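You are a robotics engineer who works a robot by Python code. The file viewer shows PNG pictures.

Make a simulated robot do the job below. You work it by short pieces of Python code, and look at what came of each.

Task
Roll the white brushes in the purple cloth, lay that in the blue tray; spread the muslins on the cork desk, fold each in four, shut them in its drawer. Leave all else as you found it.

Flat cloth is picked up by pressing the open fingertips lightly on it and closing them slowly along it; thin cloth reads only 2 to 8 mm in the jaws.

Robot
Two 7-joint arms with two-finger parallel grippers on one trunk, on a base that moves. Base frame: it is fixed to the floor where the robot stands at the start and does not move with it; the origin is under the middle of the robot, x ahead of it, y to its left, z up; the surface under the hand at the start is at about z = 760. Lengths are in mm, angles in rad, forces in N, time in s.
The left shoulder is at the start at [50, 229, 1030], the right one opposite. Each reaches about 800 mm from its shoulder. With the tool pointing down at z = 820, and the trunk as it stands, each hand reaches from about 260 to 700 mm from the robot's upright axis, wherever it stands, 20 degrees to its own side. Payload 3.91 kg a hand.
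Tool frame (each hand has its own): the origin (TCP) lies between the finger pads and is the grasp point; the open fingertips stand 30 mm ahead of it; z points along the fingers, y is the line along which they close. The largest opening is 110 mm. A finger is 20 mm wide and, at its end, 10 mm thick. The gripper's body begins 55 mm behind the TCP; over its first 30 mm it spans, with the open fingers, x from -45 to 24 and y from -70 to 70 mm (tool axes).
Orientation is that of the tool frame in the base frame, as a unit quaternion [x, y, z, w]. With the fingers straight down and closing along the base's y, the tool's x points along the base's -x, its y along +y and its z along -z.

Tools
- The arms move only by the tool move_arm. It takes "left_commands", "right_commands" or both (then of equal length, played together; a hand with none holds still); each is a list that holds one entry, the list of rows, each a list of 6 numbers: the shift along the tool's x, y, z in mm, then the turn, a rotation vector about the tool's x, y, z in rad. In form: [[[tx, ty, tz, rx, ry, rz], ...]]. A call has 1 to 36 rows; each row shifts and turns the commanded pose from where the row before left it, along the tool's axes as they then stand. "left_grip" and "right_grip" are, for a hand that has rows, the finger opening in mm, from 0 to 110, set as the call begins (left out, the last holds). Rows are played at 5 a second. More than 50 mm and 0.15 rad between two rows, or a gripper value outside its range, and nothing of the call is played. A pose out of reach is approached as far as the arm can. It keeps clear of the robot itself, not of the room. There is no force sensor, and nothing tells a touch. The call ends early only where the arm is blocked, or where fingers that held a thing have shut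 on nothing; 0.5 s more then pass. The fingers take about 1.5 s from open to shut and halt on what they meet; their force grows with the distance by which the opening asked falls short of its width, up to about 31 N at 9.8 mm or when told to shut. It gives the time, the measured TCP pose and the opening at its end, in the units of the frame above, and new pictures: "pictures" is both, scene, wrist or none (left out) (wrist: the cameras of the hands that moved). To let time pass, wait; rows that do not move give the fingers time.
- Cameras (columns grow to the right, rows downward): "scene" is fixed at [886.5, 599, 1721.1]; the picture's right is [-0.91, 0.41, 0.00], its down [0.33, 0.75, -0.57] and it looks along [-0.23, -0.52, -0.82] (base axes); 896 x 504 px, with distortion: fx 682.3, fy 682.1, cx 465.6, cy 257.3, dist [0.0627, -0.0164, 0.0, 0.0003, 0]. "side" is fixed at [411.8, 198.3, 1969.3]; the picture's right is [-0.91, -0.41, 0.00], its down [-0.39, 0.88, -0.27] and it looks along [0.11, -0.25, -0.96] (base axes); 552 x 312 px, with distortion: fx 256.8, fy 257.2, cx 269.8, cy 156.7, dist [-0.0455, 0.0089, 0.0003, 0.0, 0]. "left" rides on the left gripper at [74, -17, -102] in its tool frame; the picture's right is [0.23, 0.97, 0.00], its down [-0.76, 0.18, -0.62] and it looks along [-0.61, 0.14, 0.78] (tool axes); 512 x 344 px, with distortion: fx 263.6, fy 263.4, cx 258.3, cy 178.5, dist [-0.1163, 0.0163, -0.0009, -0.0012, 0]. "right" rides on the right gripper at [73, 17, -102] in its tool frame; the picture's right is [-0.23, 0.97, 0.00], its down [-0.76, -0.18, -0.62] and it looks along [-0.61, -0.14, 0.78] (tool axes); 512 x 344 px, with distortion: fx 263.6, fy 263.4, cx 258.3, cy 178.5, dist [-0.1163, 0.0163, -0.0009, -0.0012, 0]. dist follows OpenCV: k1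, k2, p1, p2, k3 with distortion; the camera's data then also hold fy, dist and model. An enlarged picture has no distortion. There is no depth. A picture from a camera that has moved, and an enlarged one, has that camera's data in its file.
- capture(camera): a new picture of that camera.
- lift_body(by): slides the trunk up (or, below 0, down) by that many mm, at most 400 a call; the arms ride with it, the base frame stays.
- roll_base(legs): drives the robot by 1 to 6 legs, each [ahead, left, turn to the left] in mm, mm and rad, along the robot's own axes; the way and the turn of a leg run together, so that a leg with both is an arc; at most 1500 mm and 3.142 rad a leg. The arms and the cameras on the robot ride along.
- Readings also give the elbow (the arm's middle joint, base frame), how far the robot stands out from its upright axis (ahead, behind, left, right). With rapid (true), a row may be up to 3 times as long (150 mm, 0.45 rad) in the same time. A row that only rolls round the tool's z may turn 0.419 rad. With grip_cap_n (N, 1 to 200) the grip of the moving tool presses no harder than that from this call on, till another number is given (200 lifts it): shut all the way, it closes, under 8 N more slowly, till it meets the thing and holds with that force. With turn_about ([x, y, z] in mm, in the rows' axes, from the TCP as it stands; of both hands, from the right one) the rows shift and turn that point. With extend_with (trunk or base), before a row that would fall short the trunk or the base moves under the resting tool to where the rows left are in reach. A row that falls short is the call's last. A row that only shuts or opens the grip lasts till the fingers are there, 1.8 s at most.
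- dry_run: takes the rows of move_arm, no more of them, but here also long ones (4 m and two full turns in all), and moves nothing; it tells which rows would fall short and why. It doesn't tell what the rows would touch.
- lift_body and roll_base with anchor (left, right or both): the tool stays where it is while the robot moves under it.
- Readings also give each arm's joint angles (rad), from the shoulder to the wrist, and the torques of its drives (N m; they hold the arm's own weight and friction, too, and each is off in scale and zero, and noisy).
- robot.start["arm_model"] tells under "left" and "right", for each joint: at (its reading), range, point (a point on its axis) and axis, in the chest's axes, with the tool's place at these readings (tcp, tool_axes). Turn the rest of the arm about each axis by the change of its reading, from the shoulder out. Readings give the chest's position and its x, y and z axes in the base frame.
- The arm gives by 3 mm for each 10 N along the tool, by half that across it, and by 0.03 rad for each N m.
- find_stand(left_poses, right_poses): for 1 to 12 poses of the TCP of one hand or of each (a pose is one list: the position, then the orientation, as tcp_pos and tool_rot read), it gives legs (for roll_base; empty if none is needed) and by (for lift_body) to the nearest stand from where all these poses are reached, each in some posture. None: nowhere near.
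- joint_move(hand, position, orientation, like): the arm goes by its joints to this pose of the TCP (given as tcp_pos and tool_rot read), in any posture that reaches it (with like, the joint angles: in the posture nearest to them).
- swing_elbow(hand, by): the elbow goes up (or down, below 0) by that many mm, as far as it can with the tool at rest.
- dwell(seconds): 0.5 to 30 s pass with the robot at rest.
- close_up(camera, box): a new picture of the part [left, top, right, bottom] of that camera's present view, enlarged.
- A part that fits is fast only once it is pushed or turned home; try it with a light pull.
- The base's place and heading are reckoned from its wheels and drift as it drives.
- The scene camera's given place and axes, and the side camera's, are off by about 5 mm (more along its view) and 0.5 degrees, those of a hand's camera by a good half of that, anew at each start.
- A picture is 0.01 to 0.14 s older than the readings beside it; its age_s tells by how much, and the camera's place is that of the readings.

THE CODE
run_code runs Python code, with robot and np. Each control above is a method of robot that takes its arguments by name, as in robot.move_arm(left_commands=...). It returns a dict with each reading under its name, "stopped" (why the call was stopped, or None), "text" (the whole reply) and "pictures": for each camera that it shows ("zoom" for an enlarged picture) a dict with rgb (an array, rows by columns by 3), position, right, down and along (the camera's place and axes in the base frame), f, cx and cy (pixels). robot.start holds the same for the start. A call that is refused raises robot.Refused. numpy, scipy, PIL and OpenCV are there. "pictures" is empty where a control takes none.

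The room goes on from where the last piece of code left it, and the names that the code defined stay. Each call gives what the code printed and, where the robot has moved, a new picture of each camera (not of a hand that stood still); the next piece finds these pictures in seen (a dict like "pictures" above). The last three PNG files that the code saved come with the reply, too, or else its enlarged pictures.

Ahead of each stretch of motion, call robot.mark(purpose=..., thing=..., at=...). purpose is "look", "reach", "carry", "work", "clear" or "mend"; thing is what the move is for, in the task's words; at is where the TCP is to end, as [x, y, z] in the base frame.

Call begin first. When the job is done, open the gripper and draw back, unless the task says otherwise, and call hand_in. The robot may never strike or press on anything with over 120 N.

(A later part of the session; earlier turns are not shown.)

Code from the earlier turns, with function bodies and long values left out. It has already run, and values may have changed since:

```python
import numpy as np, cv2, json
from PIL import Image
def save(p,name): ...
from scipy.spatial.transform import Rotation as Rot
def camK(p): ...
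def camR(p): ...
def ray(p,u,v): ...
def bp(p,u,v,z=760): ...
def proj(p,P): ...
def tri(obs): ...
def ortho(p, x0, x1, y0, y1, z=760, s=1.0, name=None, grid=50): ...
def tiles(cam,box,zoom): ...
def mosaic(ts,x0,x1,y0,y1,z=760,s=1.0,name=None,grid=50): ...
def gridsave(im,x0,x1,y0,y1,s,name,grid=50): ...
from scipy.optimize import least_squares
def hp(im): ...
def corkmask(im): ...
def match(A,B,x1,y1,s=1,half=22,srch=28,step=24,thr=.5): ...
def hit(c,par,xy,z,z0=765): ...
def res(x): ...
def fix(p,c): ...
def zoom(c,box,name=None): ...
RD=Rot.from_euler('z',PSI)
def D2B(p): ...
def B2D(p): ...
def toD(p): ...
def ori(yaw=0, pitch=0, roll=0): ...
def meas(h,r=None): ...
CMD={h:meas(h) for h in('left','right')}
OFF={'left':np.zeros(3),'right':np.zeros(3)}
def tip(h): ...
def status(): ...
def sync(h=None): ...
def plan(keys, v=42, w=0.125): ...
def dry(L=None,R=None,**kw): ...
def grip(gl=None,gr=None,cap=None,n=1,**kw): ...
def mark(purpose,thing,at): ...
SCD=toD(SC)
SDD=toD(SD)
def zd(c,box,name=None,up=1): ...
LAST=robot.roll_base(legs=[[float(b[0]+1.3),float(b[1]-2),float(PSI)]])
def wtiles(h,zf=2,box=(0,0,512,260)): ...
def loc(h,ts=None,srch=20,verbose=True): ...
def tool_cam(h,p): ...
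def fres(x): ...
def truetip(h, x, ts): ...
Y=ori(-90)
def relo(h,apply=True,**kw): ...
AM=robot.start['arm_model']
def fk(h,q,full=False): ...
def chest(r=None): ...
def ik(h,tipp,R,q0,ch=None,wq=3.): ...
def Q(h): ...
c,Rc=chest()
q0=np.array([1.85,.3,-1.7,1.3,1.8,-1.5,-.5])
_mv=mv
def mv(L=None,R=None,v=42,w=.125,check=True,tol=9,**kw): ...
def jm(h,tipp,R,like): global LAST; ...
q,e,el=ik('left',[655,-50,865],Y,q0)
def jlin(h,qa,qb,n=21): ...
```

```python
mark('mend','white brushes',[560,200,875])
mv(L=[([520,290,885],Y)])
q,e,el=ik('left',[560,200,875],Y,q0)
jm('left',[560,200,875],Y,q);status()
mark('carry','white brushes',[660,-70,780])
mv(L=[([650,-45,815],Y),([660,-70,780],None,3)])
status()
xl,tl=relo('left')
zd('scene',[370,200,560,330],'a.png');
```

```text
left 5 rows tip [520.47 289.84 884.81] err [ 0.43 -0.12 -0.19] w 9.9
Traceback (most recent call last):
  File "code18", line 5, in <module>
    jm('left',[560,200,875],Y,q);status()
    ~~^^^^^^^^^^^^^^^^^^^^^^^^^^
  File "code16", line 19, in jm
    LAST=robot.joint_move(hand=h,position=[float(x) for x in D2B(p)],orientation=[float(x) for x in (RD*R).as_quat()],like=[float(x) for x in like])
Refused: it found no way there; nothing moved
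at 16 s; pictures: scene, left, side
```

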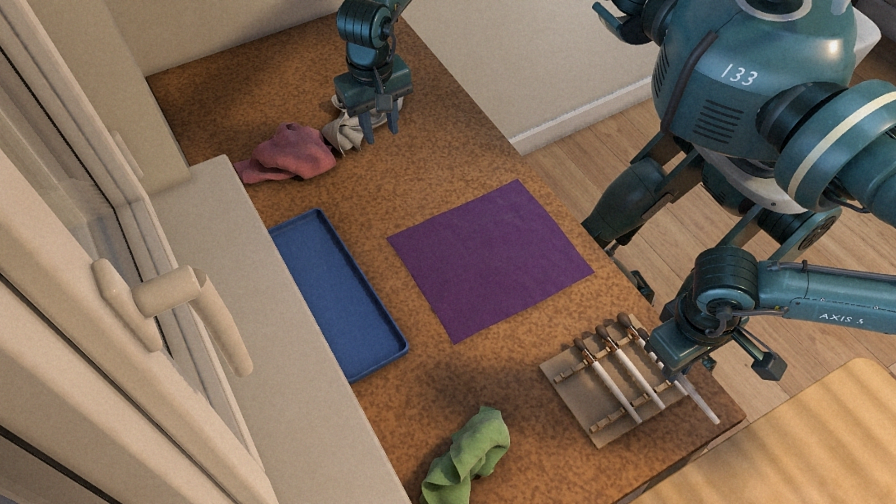

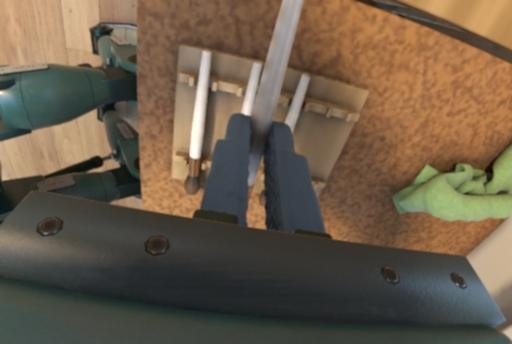

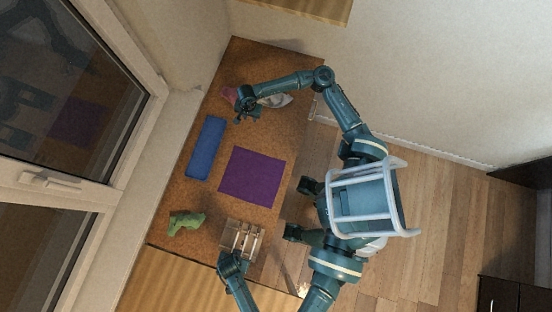

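```python
status()
qa=Q('left')
for b in([520,290,885],[560,200,875],[560,200,920],[520,250,900],[600,120,920]):
    for j3 in(-1.2,-1.7):
        q00=q0.copy();q00[2]=j3;q00[0]=1.85-(j3+1.7)*-1*0.6*-1 if False else (1.85 if j3<-1.5 else 1.2)
        qb,e2,el2=ik('left',b,Y,q00);print(b,qb,round(e2,1),el2,jlin('left',qa,qb))
dry(L=[([650,-45,815],Y),([660,-70,780],None,3)])
```

```text
left tip [520.47 289.84 884.81] meas-cmd [ 0.43 -0.12 -0.19] rot err mrad [-1.49 -1.33 -3.08] w 9.9 elb [ 292.  484. 1121.]
   q [-0.73, 1.97, 0.83, 2.06, 1.86, -1.48, -0.8] tq [7.74, 5.97, 5.9, -1.65, 0.07, -0.12, -0.04]
right tip [ 660.8  -291.01  890.42] meas-cmd [ 0.38 -0.28  0.5 ] rot err mrad [0.16 2.83 1.24] w 33.7 elb [ 409. -451. 1093.]
   q [1.85, 0.74, -1.76, 1.4, -1.37, 1.61, -0.95] tq [16.97, 0.03, 9.06, -0.13, 0.01, 0.11, -0.21]
t 15.6 stopped None chest [ 133.31  -21.63 1029.9 ]
[520, 290, 885] [ 1.35  1.22 -1.07  2.06  1.65 -1.87 -0.72] 0.1 [ 314.01  489.55 1012.91] (np.float64(96.0), np.float64(-20.0))
[520, 290, 885] [ 1.92  1.26 -1.72  2.06  1.75 -1.68 -0.75] 0.1 [ 301.69  492.96 1066.21] (np.float64(92.0), np.float64(-26.0))
[560, 200, 875] [ 1.42  0.91 -1.18  1.95  1.58 -1.86 -0.53] 0.0 [ 395.68  435.62 1006.02] (np.float64(93.0), np.float64(-39.0))
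[560, 200, 875] [ 1.89  0.94 -1.76  1.95  1.77 -1.57 -0.56] 0.0 [ 382.09  441.14 1088.97] (np.float64(80.0), np.float64(-39.0))
[560, 200, 920] [ 1.5   0.88 -1.13  1.91  1.66 -1.95 -0.52] 0.0 [ 403.45  429.52 1024.04] (np.float64(91.0), np.float64(-26.0))
[560, 200, 920] [ 1.96  0.92 -1.71  1.91  1.85 -1.66 -0.57] 0.0 [ 380.67  437.98 1104.18] (np.float64(79.0), np.float64(-26.0))
[520, 250, 900] [ 1.4   1.1  -1.07  2.07  1.68 -1.91 -0.58] 0.0 [ 347.11  472.34 1013.65] (np.float64(88.0), np.float64(-18.0))
[520, 250, 900] [ 1.95  1.15 -1.71  2.07  1.8  -1.67 -0.62] 0.1 [ 328.86  478.24 1080.76] (np.float64(82.0), np.float64(-22.0))
[600, 120, 920] [ 1.57  0.61 -1.23  1.69  1.62 -1.91 -0.46] 0.0 [ 455.67  362.84 1036.78] (np.float64(98.0), np.float64(-50.0))
[600, 120, 920] [ 1.93  0.64 -1.71  1.69  1.86 -1.61 -0.51] 0.0 [ 436.26  370.18 1117.9 ] (np.float64(81.0), np.float64(-45.0))
15 rows: left hand would fall short: row 6, 7, 8, 9, 10, 11, 12, 13, 14, 15 (row 6: joint 1, 2 at its end (1 is at the shoulder); short by 31.0 mm and 0.0 rad; another posture of the arm reaches the last pose; with extend_with the robot looks for a place from which the rows are in reach)
at 16 s; pictures: scene, side
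```

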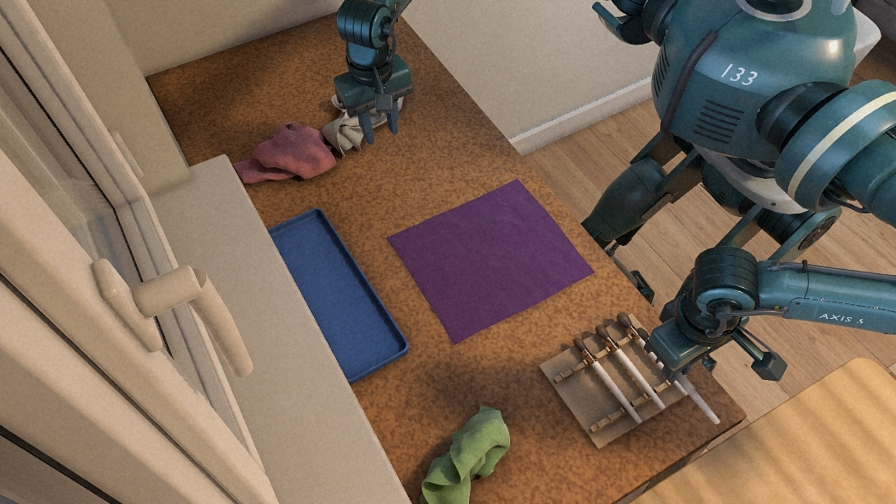

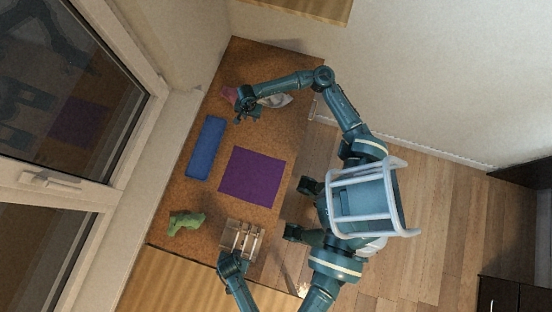

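```python
mark('mend','white brushes',[560,200,920])
done=False
for b in([600,120,920],[560,200,920],[520,250,900],[520,290,900]):
    for q00 in(q0,np.array([1.2,.3,-1.2,1.3,1.8,-1.5,-.5])):
        qb,e2,el2=ik('left',b,Y,q00)
        try:
            jm('left',b,Y,qb);done=True;print('ok',b,qb);break
        except robot.Refused as e: print(b,e)
    if done:break
status()
```

```text
[600, 120, 920] it found no way there; nothing moved
[600, 120, 920] it found no way there; nothing moved
[560, 200, 920] it found no way there; nothing moved
[560, 200, 920] it found no way there; nothing moved
[520, 250, 900] it found no way there; nothing moved
[520, 250, 900] it found no way there; nothing moved
[520, 290, 900] it found no way there; nothing moved
[520, 290, 900] it found no way there; nothing moved
left tip [520.47 289.84 884.81] meas-cmd [ 0.43 -0.12 -0.19] rot err mrad [-1.49 -1.33 -3.08] w 9.9 elb [ 292.  484. 1121.]
   q [-0.73, 1.97, 0.83, 2.06, 1.86, -1.48, -0.8] tq [7.74, 5.97, 5.9, -1.65, 0.07, -0.12, -0.04]
right tip [ 660.8  -291.01  890.42] meas-cmd [ 0.38 -0.28  0.5 ] rot err mrad [0.16 2.83 1.24] w 33.7 elb [ 409. -451. 1093.]
   q [1.85, 0.74, -1.76, 1.4, -1.37, 1.61, -0.95] tq [16.97, 0.03, 9.06, -0.13, 0.01, 0.11, -0.21]
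t 15.6 stopped None chest [ 133.31  -21.63 1029.9 ]
at 16 s; pictures: scene, side
```

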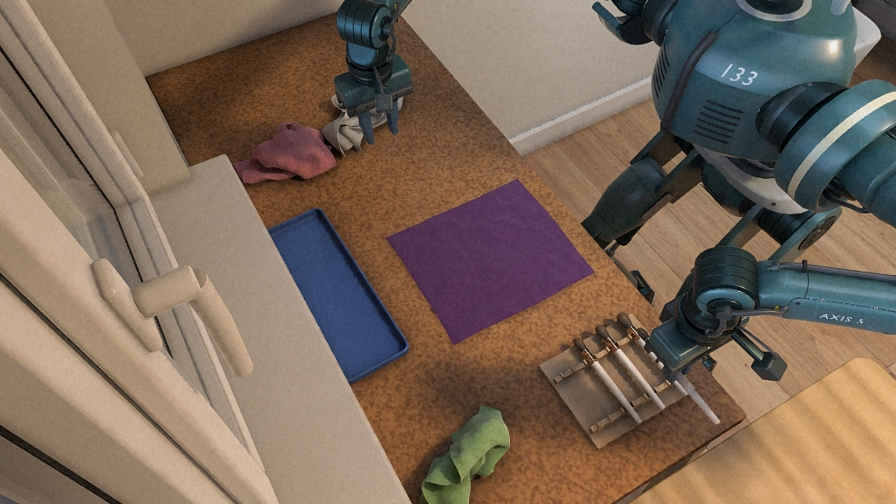

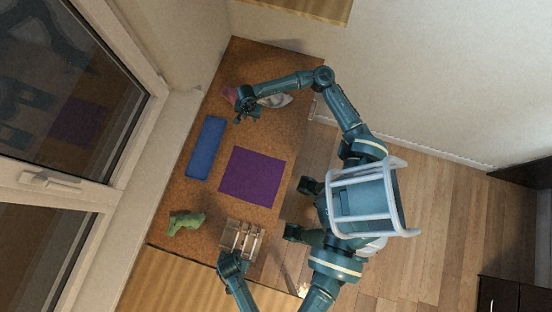

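```python
for via in ([[450,370,830],[520,280,815]],[[420,400,810],[480,300,815]],[[400,380,810],[430,280,815]],[[380,430,800],[420,260,815]],[[350,400,780],[380,230,815]],[[430,340,815],[430,230,815]]):
    print(via,end=' ')
    dry(L=[(p,Y) for p in via]+[([650,-45,815],Y),([660,-70,780],None)])
```

```text
[[450, 370, 830], [520, 280, 815]] 20 rows: left hand would fall short: row 14, 15, 16, 17, 18, 19, 20 (row 14: joint 1, 2 at its end (1 is at the shoulder); short by 41.0 mm and 0.0 rad; another posture of the arm reaches the last pose; with extend_with the robot looks for a place from which the rows are in reach)
[[420, 400, 810], [480, 300, 815]] 24 rows: left hand would fall short: row 17, 18, 19, 20, 21, 22, 23, 24 (row 17: joint 1, 2 at its end (1 is at the shoulder); short by 4.0 mm and 0.0 rad; another posture of the arm reaches the last pose; with extend_with the robot looks for a place from which the rows are in reach)
[[400, 380, 810], [430, 280, 815]] 23 rows: left hand would fall short: row 17, 18, 19, 20, 21, 22, 23 (row 17: joint 1, 2 at its end (1 is at the shoulder); short by 43.0 mm and 0.0 rad; another posture of the arm reaches the last pose; with extend_with the robot looks for a place from which the rows are in reach)
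[[380, 430, 800], [420, 260, 815]] 27 rows: left hand would fall short: row 20, 21, 22, 23, 24, 25, 26, 27 (row 20: joint 1, 2 at its end (1 is at the shoulder); short by 5.0 mm and 0.0 rad; another posture of the arm reaches the last pose; with extend_with the robot looks for a place from which the rows are in reach)
[[350, 400, 780], [380, 230, 815]] 27 rows: left hand would fall short: row 12, 13, 14, 15, 16, 24, 25, 26, 27 (row 12: joint 4 at its end (1 is at the shoulder); short by 4.0 mm and 0.0 rad; another posture of the arm reaches the last pose; with extend_with the robot looks for a place from which the rows are in reach)
[[430, 340, 815], [430, 230, 815]] 19 rows: left hand would fall short: row 13, 14, 15, 16, 17, 18, 19 (row 13: joint 1, 2 at its end (1 is at the shoulder); short by 41.0 mm and 0.0 rad; another posture of the arm reaches the last pose; with extend_with the robot looks for a place from which the rows are in reach)
at 16 s; pictures: scene, side
```

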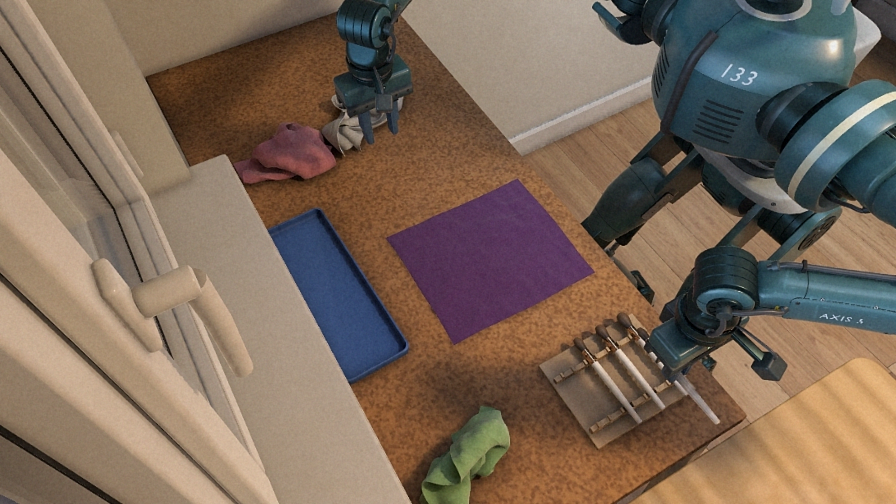

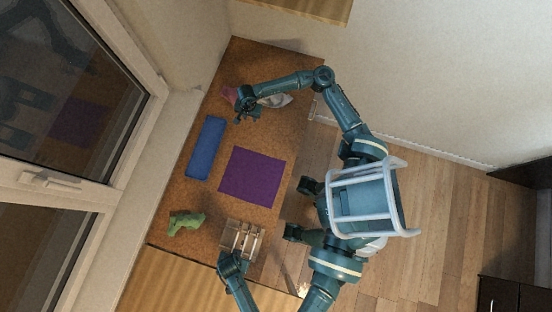

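```python
best=None
for t in np.linspace(0,1,11):
    a=np.array([490,320,835])*(1-t)+np.array([440,380,835])*t
    c,Rc=chest();P=Rc.T@(a-OFF['left']-Y.apply([0,0,30])-c);Rt=Rc.T@Y.as_matrix()
    def f(x):
        p,r=fk('left',np.r_[0,np.pi/2,x]);return np.r_[p-P,300*Rot.from_matrix(r@Rt.T).as_rotvec()]
    s=least_squares(f,[.3,2.1,1.7,-1.6,-.9]);e=np.linalg.norm(s.fun)
    if best is None or e<best[0]:best=(e,a,s.x)
print(best)
a=best[1]
mark('mend','white brushes',a)
mv(L=[(a,Y)]);status()
done=False
for b in([560,200,875],[500,290,850],a):
    qb,e2,el2=ik('left',b,Y,q0);print(b,qb,jlin('left',Q('left'),qb))
    try:
        jm('left',b,Y,qb);done=True;print('ok',b,qb);break
    except robot.Refused as e: print(b,e)
status()
```

```text
(np.float64(1.5270452136021688), array([465., 350., 835.]), array([ 0.08,  2.21,  1.62, -1.63, -0.91]))
left 3 rows tip [465.4  350.46 835.01] err [0.44 0.5  0.01] w 9.9
left tip [465.4  350.46 835.01] meas-cmd [0.44 0.5  0.01] rot err mrad [-1.33  1.49 -3.08] w 9.9 elb [ 215.  516. 1034.]
   q [-0.65, 1.58, 0.72, 2.2, 1.62, -1.62, -0.92] tq [4.91, 7.73, 5.51, -0.32, 0.11, 0.07, 0.05]
right tip [ 660.7  -291.    890.52] meas-cmd [ 0.28 -0.26  0.6 ] rot err mrad [0.16 2.83 1.24] w 33.7 elb [ 409. -451. 1093.]
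   q [1.85, 0.74, -1.76, 1.4, -1.37, 1.61, -0.95] tq [16.99, 0.14, 9.04, -0.18, 0.02, 0.09, -0.22]
t 16.7 stopped None chest [ 133.31  -21.63 1029.9 ]
[560, 200, 875] [ 1.89  0.94 -1.76  1.95  1.77 -1.57 -0.56] (np.float64(43.0), np.float64(-23.0))
[560, 200, 875] it found no way there; nothing moved
[500, 290, 850] [ 1.86  1.32 -1.77  2.16  1.68 -1.61 -0.72] (np.float64(21.0), np.float64(-10.0))
[500, 290, 850] it found no way there; nothing moved
[465. 350. 835.] [ 1.82  1.56 -1.74  2.21  1.62 -1.63 -0.91] (np.float64(2.0), np.float64(-1.0))
None
ok [465. 350. 835.] [ 1.82  1.56 -1.74  2.21  1.62 -1.63 -0.91]
left tip [465.49 350.11 834.92] meas-cmd [0. 0. 0.] rot err mrad [0. 0. 0.] w 9.9 elb [ 214.  516. 1033.]
   q [-0.65, 1.58, 0.72, 2.2, 1.62, -1.62, -0.91] tq [5.02, 7.97, 5.58, -0.21, 0.09, 0.05, 0.07]
right tip [ 660.77 -290.84  890.52] meas-cmd [ 0.3  -0.07  0.6 ] rot err mrad [-1.33  1.49  2.57] w 33.7 elb [ 409. -451. 1093.]
   q [1.85, 0.74, -1.76, 1.4, -1.37, 1.61, -0.95] tq [16.59, -0.17, 9.31, -0.16, 0.04, 0.13, -0.24]
t 22.2 stopped None chest [ 133.32  -21.53 1029.9 ]
at 22 s; pictures: scene, left, side
```

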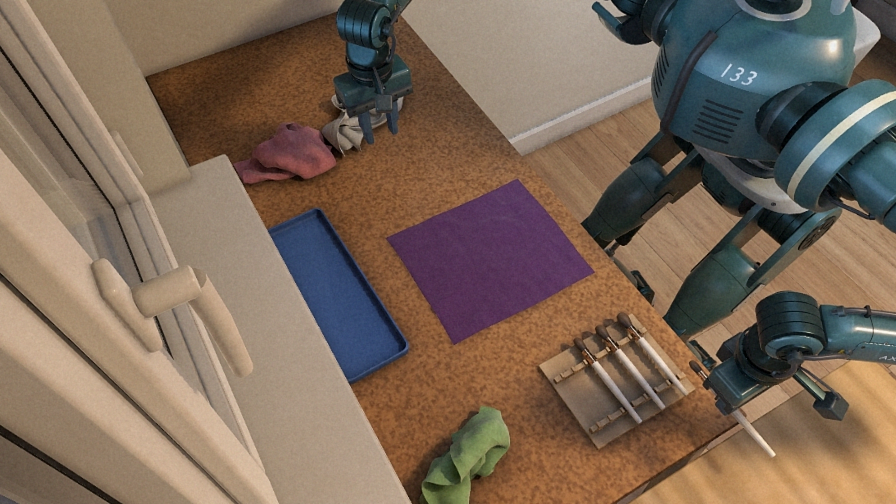

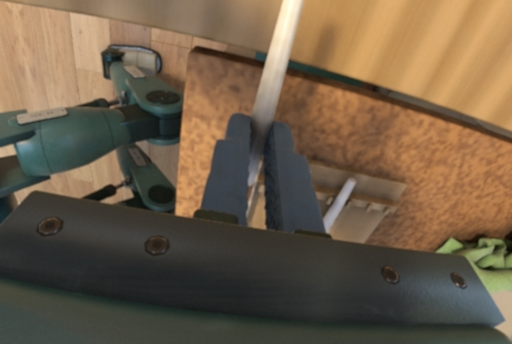

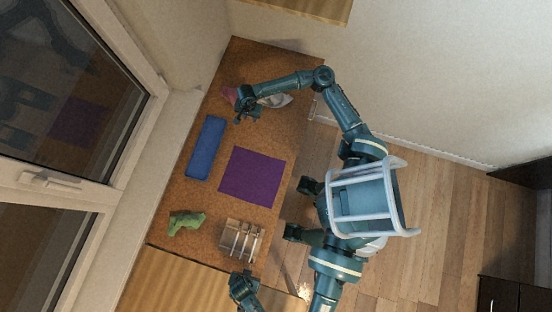

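```python
print(LAST['text'][-600:])
Z9=zd('scene',[680,340,896,504],'a.png');Z10=zd('side',[215,255,315,312],'b.png',2)
PL=toD(robot.capture(camera='left')['pictures']['left'])
Image.fromarray(PL['rgb']).resize((1024,688),Image.LANCZOS).save('c.png')
print(tri([(SCD,866,358),(SDD,301,299)]))
```

```text
-0.21, 0.09, 0.05, 0.07]
left_elbow: [153.9, 537.2, 1033.1]
right_tcp_pos: [692.1, -215.1, 919.1]
right_tool_rot: [0.665, 0.747, -0.001, 0.0]
right_gripper_width: 33.7
right_joint angles: [1.85, 0.745, -1.756, 1.4, -1.37, 1.613, -0.949]
right_joint torques: [16.59, -0.17, 9.31, -0.16, 0.04, 0.13, -0.24]
right_elbow: [457.0, -401.9, 1092.9]
trunk travel left (down, up): [-250.0, 253.0]
robot x, y, heading: [136.4, -8.4, 0.099]
stands out: [590.0, 300.0, 600.0, 490.0]
chest position: [134.9, -6.3, 1029.9]
chest axes: [[0.9954, 0.0954, -0.0001], [-0.0954, 0.9954, 0.0001], [0.0001, -0.0001, 1.0]]
(array([215.74, 382.16, 787.95]), [array([-6.5, -2.2]), array([0.4, 2.2])])
at 22 s; pictures: a.png, b.png, c.png
```

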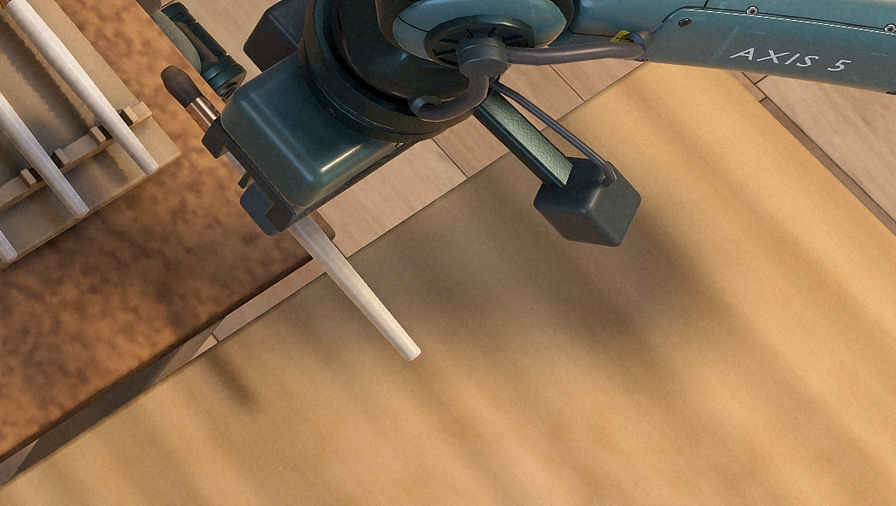

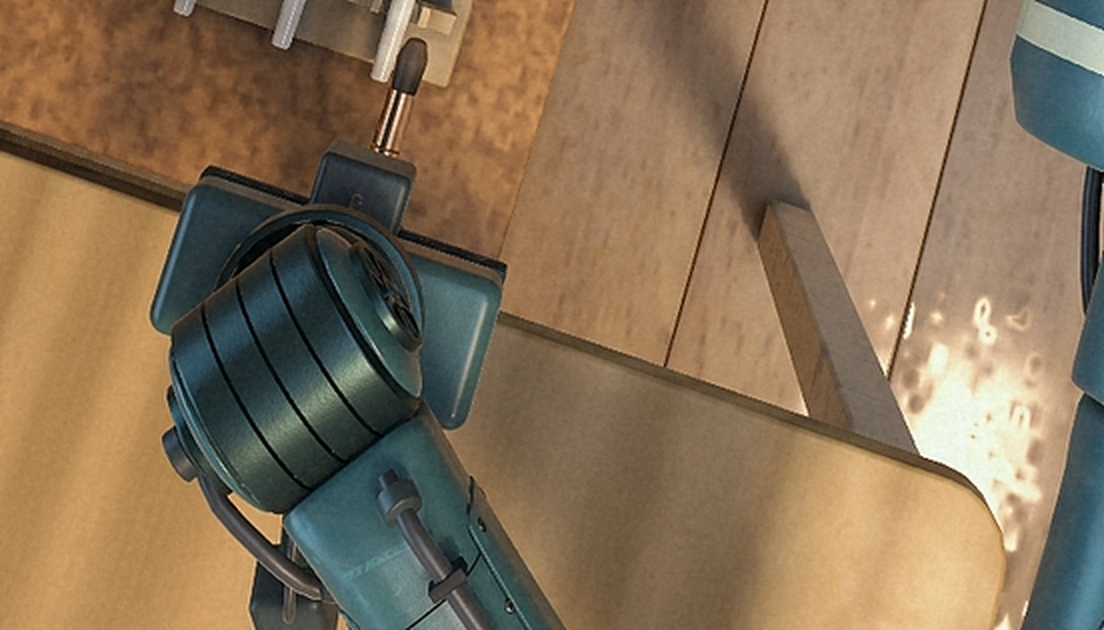

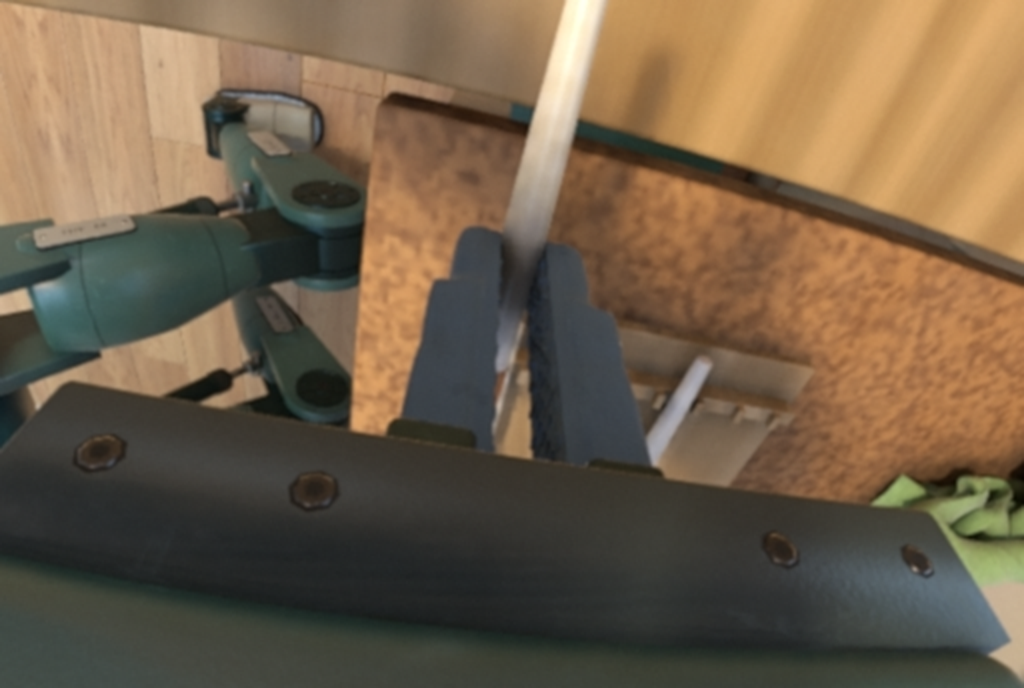

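```python
mark('mend','white brushes',a)
LAST=robot.swing_elbow(hand='left',by=-80);sync('left');status()
dry(L=[([650,-45,815],Y),([660,-70,780],None,3)])
```

```text
left tip [465.43 350.08 834.82] meas-cmd [0. 0. 0.] rot err mrad [0. 0. 0.] w 9.9 elb [ 214.  516. 1033.]
   q [-0.65, 1.58, 0.72, 2.2, 1.62, -1.62, -0.91] tq [5.44, 7.34, 5.75, -0.04, 0.02, -0.04, -0.01]
right tip [ 660.67 -290.83  890.52] meas-cmd [ 0.2  -0.05  0.6 ] rot err mrad [-1.33  1.49  2.57] w 33.7 elb [ 409. -451. 1093.]
   q [1.85, 0.74, -1.76, 1.4, -1.37, 1.61, -0.95] tq [16.91, 0.18, 9.16, -0.38, 0.08, 0.07, -0.23]
t 22.6 stopped None chest [ 133.22  -21.52 1029.9 ]
17 rows: left hand would fall short: row 7, 8, 9, 10, 11, 12, 13, 14, 15, 16, 17 (row 7: joint 1, 2 at its end (1 is at the shoulder); short by 12.0 mm and 0.0 rad; another posture of the arm reaches the last pose; with extend_with the robot looks for a place from which the rows are in reach)
at 23 s; pictures: scene, side
```

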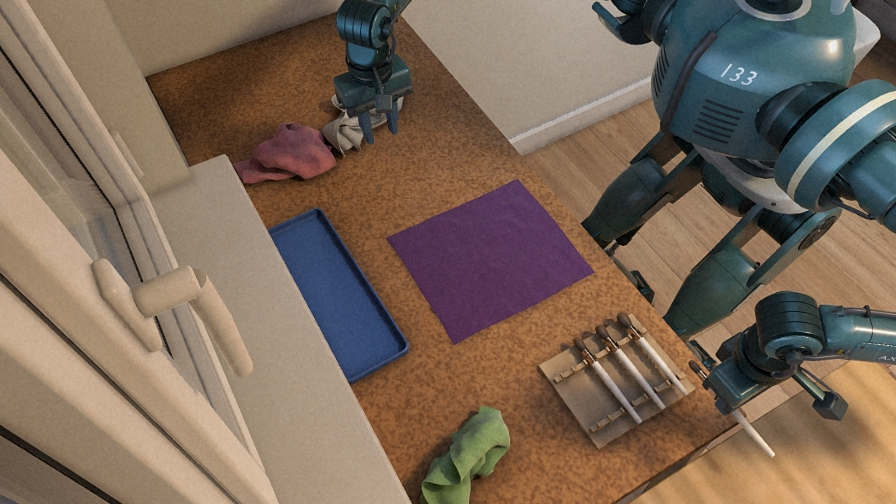

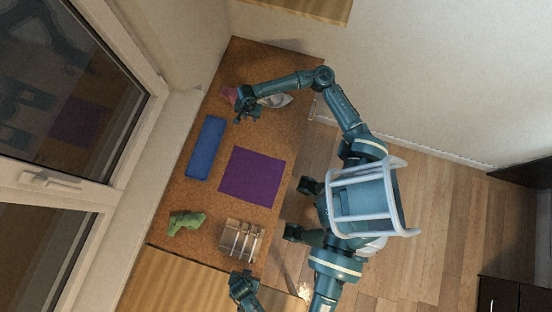

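```python
print(LAST['text'][-200:])
a=np.array([438,385,835])
mark('mend','white brushes',a)
mv(L=[(a,Y)]);print(Q('left'))
LAST=robot.swing_elbow(hand='left',by=-90);sync('left');status();print(LAST['text'][-200:])
dry(L=[([650,-45,815],Y),([660,-70,780],None,3)])
```

```text
0]
robot x, y, heading: [136.4, -8.4, 0.099]
stands out: [590.0, 300.0, 600.0, 490.0]
chest position: [134.8, -6.3, 1029.9]
chest axes: [[0.9954, 0.0954, 0.0], [-0.0954, 0.9954, 0.0], [0.0, 0.0, 1.0]]
left 2 rows tip [436.89 385.59 835.01] err [-1.07  0.55  0.01] w 9.9
[-0.61  1.35  0.79  2.23  1.53 -1.82 -1.03]
left tip [436.88 386.04 834.92] meas-cmd [0. 0. 0.] rot err mrad [0. 0. 0.] w 9.9 elb [186. 501. 931.]
   q [-0.24, 1.22, 0.53, 2.23, 1.45, -1.99, -1.05] tq [3.83, 10.15, 5.39, 0.79, 0.03, 0.06, 0.03]
right tip [ 660.67 -290.83  890.62] meas-cmd [ 0.2  -0.05  0.7 ] rot err mrad [-1.33  1.49  2.57] w 33.7 elb [ 408. -451. 1092.]
   q [1.85, 0.74, -1.76, 1.4, -1.37, 1.61, -0.95] tq [17.42, -0.11, 9.19, -0.58, 0.06, 0.15, -0.28]
t 25.3 stopped None chest [ 133.11  -21.61 1029.4 ]
t x, y, heading: [136.4, -8.4, 0.099]
stands out: [590.0, 300.0, 590.0, 490.0]
chest position: [134.7, -6.4, 1029.4]
chest axes: [[0.9954, 0.0954, 0.0001], [-0.0954, 0.9954, 0.0], [-0.0001, 0.0, 1.0]]
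19 rows: left hand would fall short: row 9, 10, 11, 12, 13, 14, 15, 16, 17, 18, 19 (row 9: joint 1, 2 at its end (1 is at the shoulder); short by 25.0 mm and 0.0 rad; another posture of the arm reaches the last pose; with extend_with the robot looks for a place from which the rows are in reach)
at 25 s; pictures: scene, left, side
```

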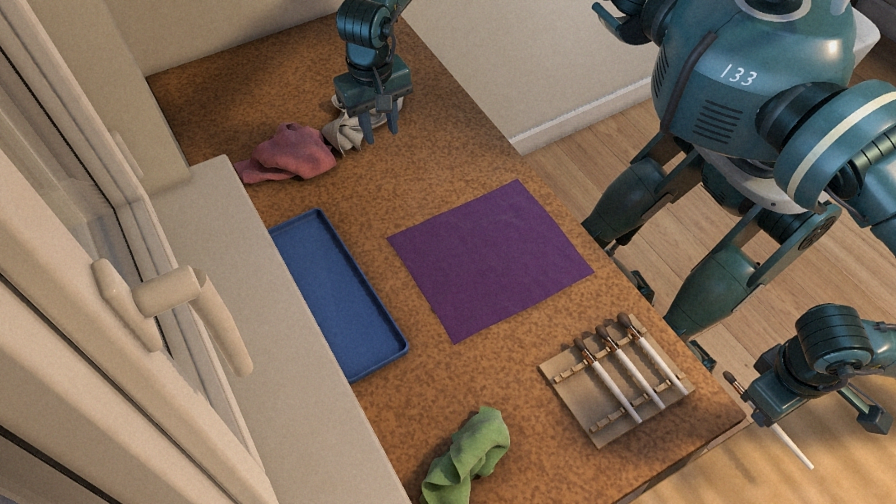

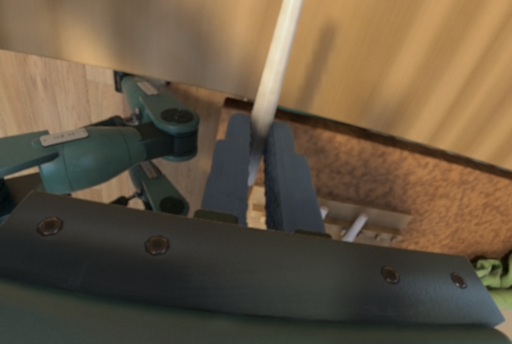

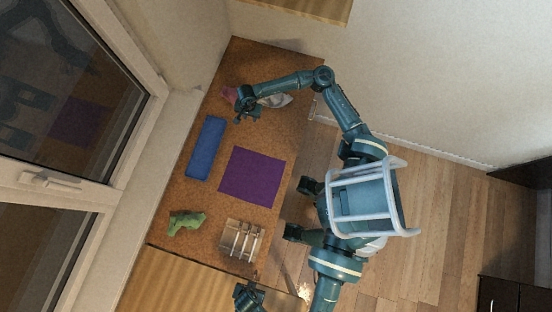

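```python
for via in ([([520,330,825],ori(-90,25)),([620,150,825],ori(-90,25))],
            [([540,360,820],ori(-90,35)),([660,200,820],ori(-90,35))],
            [([480,300,820],ori(-90,15)),([560,150,820],ori(-90,15))],
            [([500,385,800],ori(-90,35)),([560,320,820],ori(-90,35)),([660,150,820],ori(-90,35))],
            [([450,330,820],ori(-90,20,-15)),([520,200,840],ori(-90,25,-15))]):
    dry(L=via+[([655,-45,815],Y),([660,-70,780],None,3)])
```

```text
17 rows: every row is in reach
20 rows: every row is in reach
17 rows: every row is in reach
21 rows: every row is in reach
19 rows: every row is in reach
at 25 s; pictures: scene, side
```

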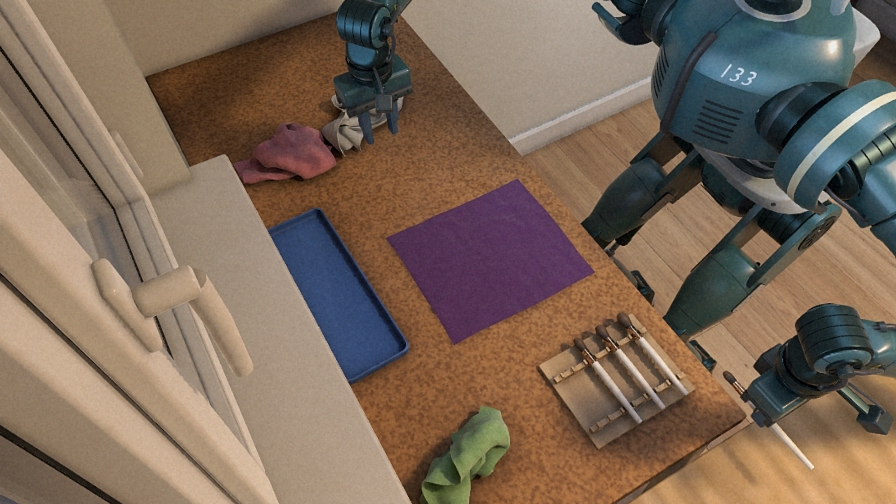

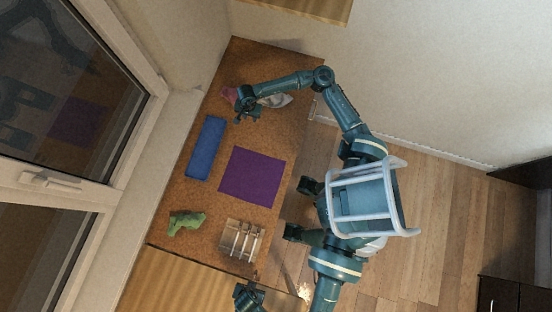

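```python
mark('carry','white brushes',[660,-70,780])
mv(L=[([520,320,828],ori(-90,25)),([610,150,828],ori(-90,20)),([655,-50,810],Y),([660,-70,780],None,3)])
status()
xl,tl=relo('left',apply=False)
zd('scene',[370,200,560,330],'a.png');
```

```text
left 18 rows tip [658.25 -70.78 779.61] err [-1.71 -0.74 -0.39] w 9.9
left tip [658.25 -70.78 779.61] meas-cmd [-1.71 -0.74 -0.39] rot err mrad [-1.33  1.49 -5.9 ] w 9.9 elb [488. 172. 957.]
   q [1.31, -0.03, -1.24, 1.05, 1.18, -1.73, -0.55] tq [15.67, -1.16, 5.24, 2.66, -0.03, 0.01, 0.03]
right tip [ 660.82 -290.7   890.52] meas-cmd [0.31 0.03 0.6 ] rot err mrad [0.   0.   2.57] w 33.7 elb [ 408. -451. 1092.]
   q [1.85, 0.74, -1.76, 1.4, -1.37, 1.61, -0.95] tq [16.6, 0.28, 9.43, -0.27, 0.04, 0.1, -0.26]
t 29.3 stopped None chest [ 133.32  -21.53 1029.1 ]
left n 51 cam shift [ 4.04  2.05 -4.55] rot mrad [3.31 5.29 5.74] med 0.12 tip shift [ 3.76  2.59 -4.88]
left true tip [658.17 -65.32 775.38] off [ 1.46  7.74 -0.62] was [1.54 2.27 3.61] rot [3.59 3.87 3.43]
at 29 s; pictures: scene, left, side, a.png
```

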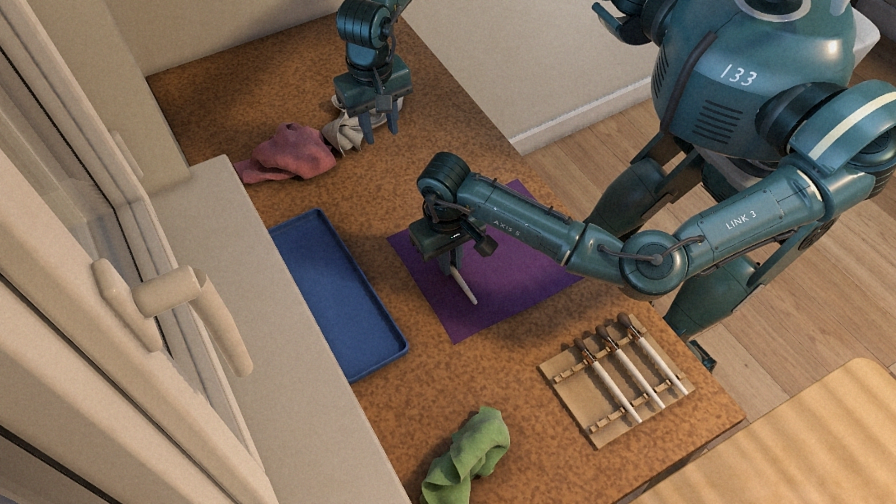

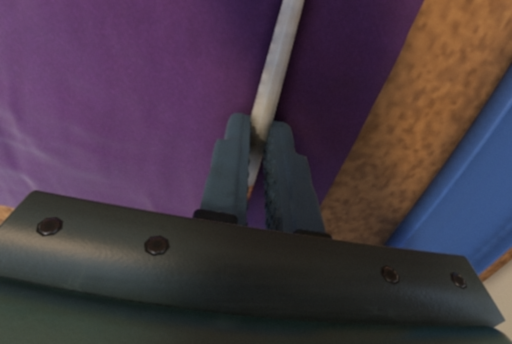

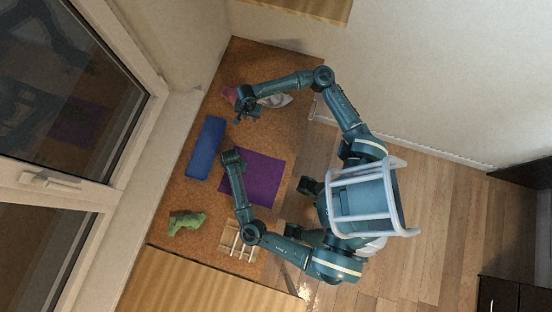

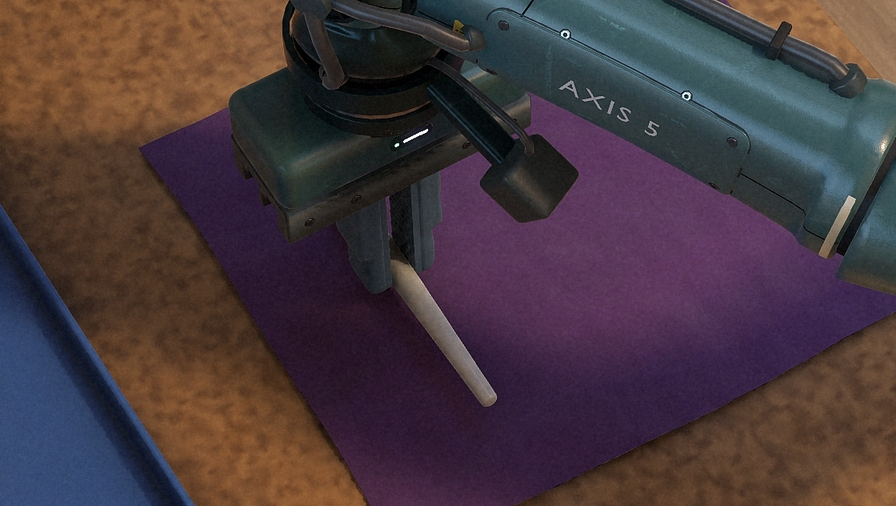

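```python
OFF['left']=np.array([1.5,7.7,-0.6]);sync('left')
mark('carry','white brushes',[660,-69,768])
mv(L=[([660,-69,768],Y,2)])
mark('clear','white brushes',[660,-69,800])
grip(gl=20)
mv(L=[([660,-69,790],None,2)])
mark('reach','white brushes',[558.5,222,815])
mv(L=[([640,-20,825],),([565,200,828],),([558.5,222,812],None,2)],gl=34)
status()
xl,tl=relo('left')
zd('scene',[370,200,560,330],'a.png');
```

```text
left 2 rows tip [659.92 -69.23 768.7 ] err [-0.08 -0.23  0.7 ] w 9.9
left 1 rows tip [659.92 -69.23 768.6 ] err [-0.08 -0.23  0.6 ] w 19.8
left 2 rows tip [659.58 -69.59 790.5 ] err [-0.42 -0.59  0.5 ] w 19.8
left 10 rows tip [558.06 222.19 812.7 ] err [-0.43  0.27  0.7 ] w 33.7
left tip [558.06 222.19 812.7 ] meas-cmd [-0.43  0.27  0.7 ] rot err mrad [-2.82  0.16  2.57] w 33.7 elb [375. 450. 990.]
   q [1.32, 0.98, -1.26, 1.98, 1.49, -1.72, -0.59] tq [10.56, 1.0, 6.22, 0.75, 0.02, -0.07, 0.03]
right tip [ 660.63 -290.79  890.62] meas-cmd [ 0.2  -0.05  0.7 ] rot err mrad [0.16 2.82 2.57] w 33.7 elb [ 408. -451. 1093.]
   q [1.85, 0.74, -1.76, 1.4, -1.37, 1.61, -0.95] tq [16.82, -0.21, 9.02, -0.04, 0.04, 0.1, -0.23]
t 33.7 stopped None chest [ 133.31  -21.63 1030.2 ]
left n 182 cam shift [ 1.53 -0.67 -1.95] rot mrad [10.27  2.47 14.6 ] med 0.08 tip shift [ 2.25  0.96 -2.73]
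left true tip [556.42 220.53 814.85] off [-0.15  6.05  1.55] was [ 1.5  7.7 -0.6] rot [10.58  1.06 12.29]
at 34 s; pictures: scene, left, side, a.png
```

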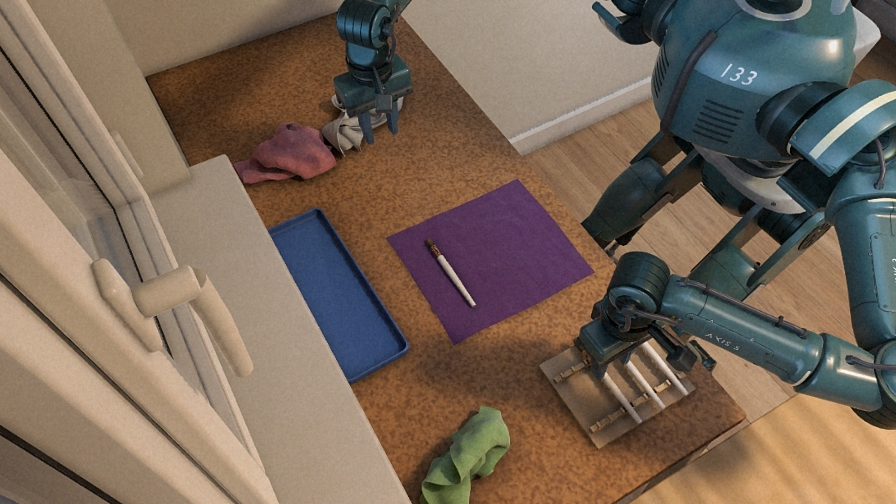

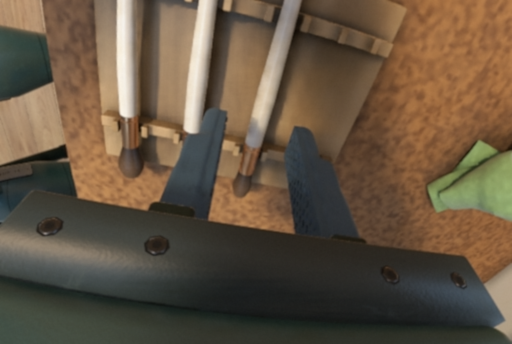

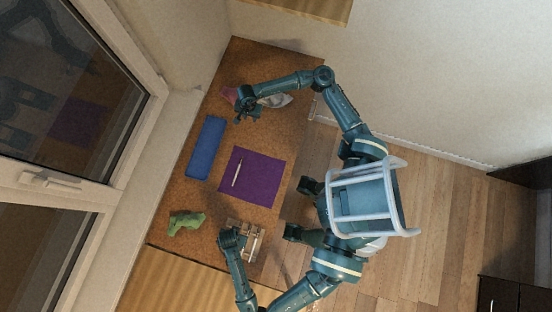

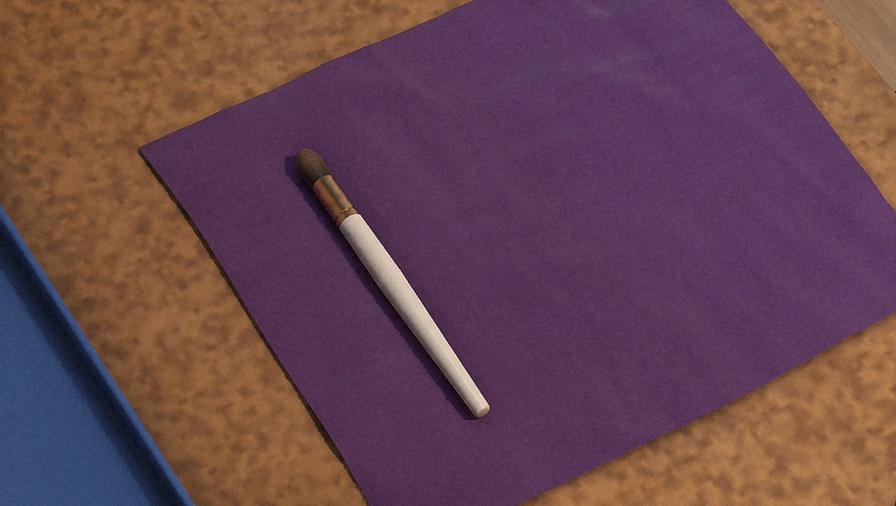

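```python
OFF_R=np.array([-0.15,6.0,1.5]);OFF_C=np.array([1.5,7.7,-0.6])
def brush(u0,u1,zp,nxt):
    OFF['left']=OFF_R.copy()
    mark('reach','white brushes',[u0,222,782.5])
    mv(L=[([u0,222,782.5],Y,3)])
    grip(gl=0,cap=12)
    assert 6<LAST['left_gripper_width']<15
    OFF['left']=OFF_C.copy()
    mark('carry','white brushes',[u1,-69,zp])
    mv(L=[([u0+1,221,812],None,2),([u1-8,-45,808],),([u1,-69,780],None,2),([u1,-69,zp],None,2)])
    mark('clear','white brushes',[u1,-69,790])
    grip(gl=17)
    mv(L=[([u1,-69,790],None,2)])
    if nxt:
        OFF['left']=OFF_R.copy()
        mark('reach','white brushes',[nxt,222,812])
        mv(L=[([u1-15,-20,822],),([nxt+8,200,825],),([nxt,222,812],None,2)],gl=34)
brush(558.5,635,768.5,516.5)
x,t_=relo('left',apply=False);status()
zd('scene',[370,200,560,330],'a.png');
```

```text
left 3 rows tip [557.44 221.58 783.1 ] err [-1.05 -0.34  0.6 ] w 33.7
left 1 rows tip [557.45 221.68 783.1 ] err [-1.04 -0.24  0.6 ] w 9.9
left 14 rows tip [634.61 -68.49 769.3 ] err [-0.34  0.64  0.8 ] w 9.9
left 1 rows tip [634.38 -68.76 769.3 ] err [-0.57  0.36  0.8 ] w 16.8
left 2 rows tip [634.65 -68.45 791.  ] err [-0.34  0.64  1.  ] w 16.8
left 10 rows tip [515.73 222.1  812.9 ] err [-0.76  0.19  0.9 ] w 33.7
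left n 151 cam shift [ 1.94 -0.99 -2.04] rot mrad [10.03  1.77 14.67] med 0.08 tip shift [ 2.76  0.61 -2.8 ]
left true tip [516.24 221.8  812.88] off [0.35 5.7  1.48] was [-0.15  6.    1.5 ] rot [10.33  0.37 12.36]
left tip [515.73 222.1  812.9 ] meas-cmd [-0.76  0.19  0.9 ] rot err mrad [-2.82  0.16  2.57] w 33.7 elb [353. 466. 991.]
   q [1.29, 1.07, -1.24, 2.14, 1.5, -1.71, -0.51] tq [9.3, 1.07, 5.91, 0.65, 0.02, -0.15, 0.06]
right tip [ 660.63 -290.79  890.52] meas-cmd [ 0.2  -0.05  0.6 ] rot err mrad [0.16 2.82 2.57] w 33.7 elb [ 408. -451. 1093.]
   q [1.85, 0.74, -1.76, 1.4, -1.37, 1.61, -0.95] tq [16.7, -0.28, 9.24, -0.11, 0.03, 0.11, -0.28]
t 43.5 stopped None chest [ 133.31  -21.63 1029.9 ]
at 43 s; pictures: scene, left, side, a.png
```

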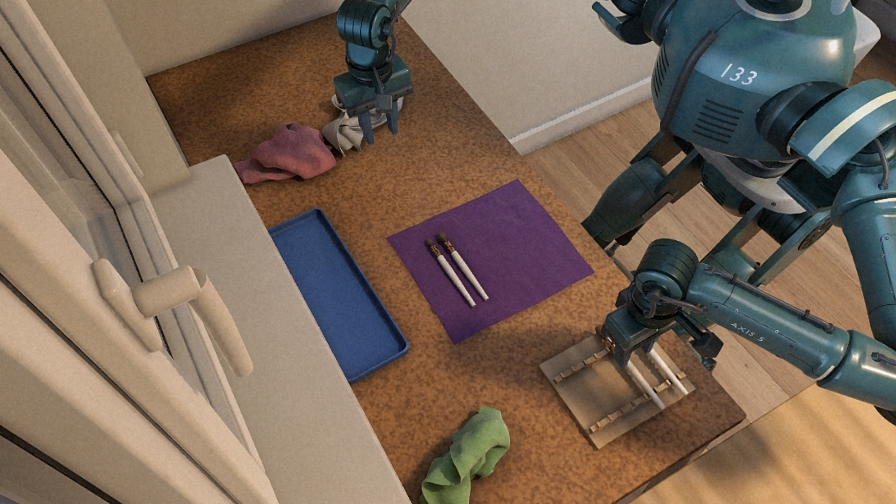

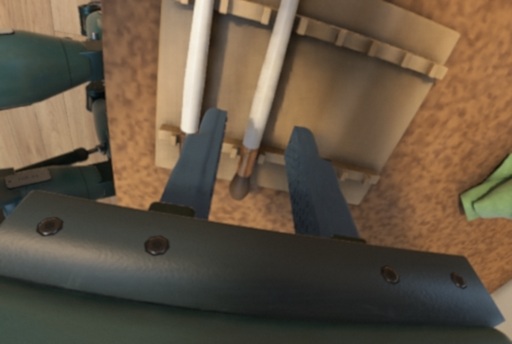

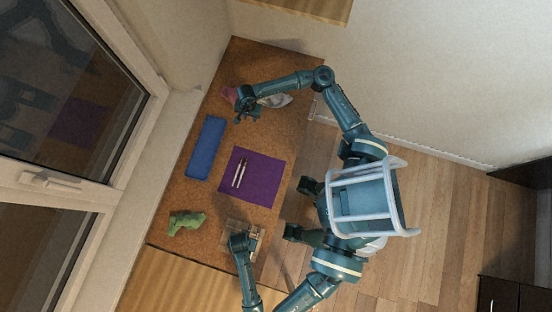

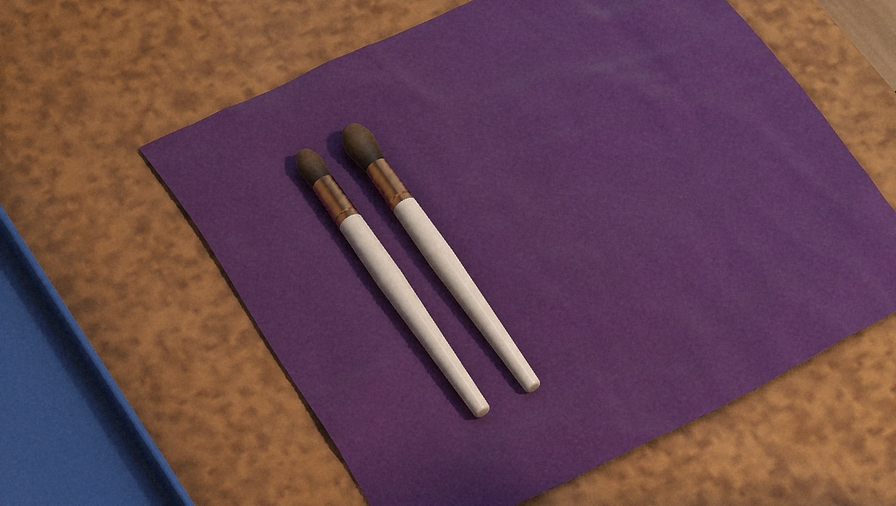

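```python
brush(516.5,611,769,474.5)
brush(474.5,587,769.5,None)
status()
zd('scene',[370,200,560,330],'a.png');
```

```text
left 3 rows tip [515.15 221.81 783.3 ] err [-1.3  -0.15  0.8 ] w 33.7
left 1 rows tip [515.06 221.92 783.6 ] err [-1.39 -0.04  1.1 ] w 9.9
left 14 rows tip [610.01 -69.01 769.9 ] err [-0.86  0.11  0.9 ] w 9.9
left 1 rows tip [610.11 -69.02 769.7 ] err [-0.76  0.1   0.7 ] w 16.8
left 2 rows tip [610.45 -68.66 791.5 ] err [-0.42  0.46  1.5 ] w 16.8
left 11 rows tip [473.52 221.58 812.8 ] err [-0.89 -0.34  0.8 ] w 33.7
left 3 rows tip [473.72 221.91 783.3 ] err [-0.65  0.03  0.8 ] w 33.7
left 1 rows tip [473.72 221.91 783.4 ] err [-0.65  0.03  0.9 ] w 9.9
left 14 rows tip [586.45 -69.05 770.5 ] err [-0.41  0.07  1.  ] w 9.6
left 1 rows tip [586.59 -68.76 770.4 ] err [-0.28  0.36  0.9 ] w 16.8
left 2 rows tip [586.55 -68.51 791.7 ] err [-0.36  0.57  1.7 ] w 16.8
left tip [586.55 -68.51 791.7 ] meas-cmd [-0.36  0.57  1.7 ] rot err mrad [-2.66  2.98  2.57] w 16.8 elb [495. 209. 987.]
   q [1.42, 0.09, -1.44, 1.42, 1.41, -1.67, -0.24] tq [14.34, -1.05, 6.29, 1.19, 0.05, -0.11, 0.02]
right tip [ 660.63 -290.79  890.52] meas-cmd [ 0.2  -0.05  0.6 ] rot err mrad [0.16 2.82 2.57] w 33.7 elb [ 409. -451. 1093.]
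   q [1.85, 0.74, -1.76, 1.4, -1.37, 1.61, -0.95] tq [16.8, 0.5, 9.16, -0.2, 0.06, 0.18, -0.29]
t 61.0 stopped None chest [ 133.29  -21.83 1029.9 ]
at 61 s; pictures: scene, left, side, a.png
```

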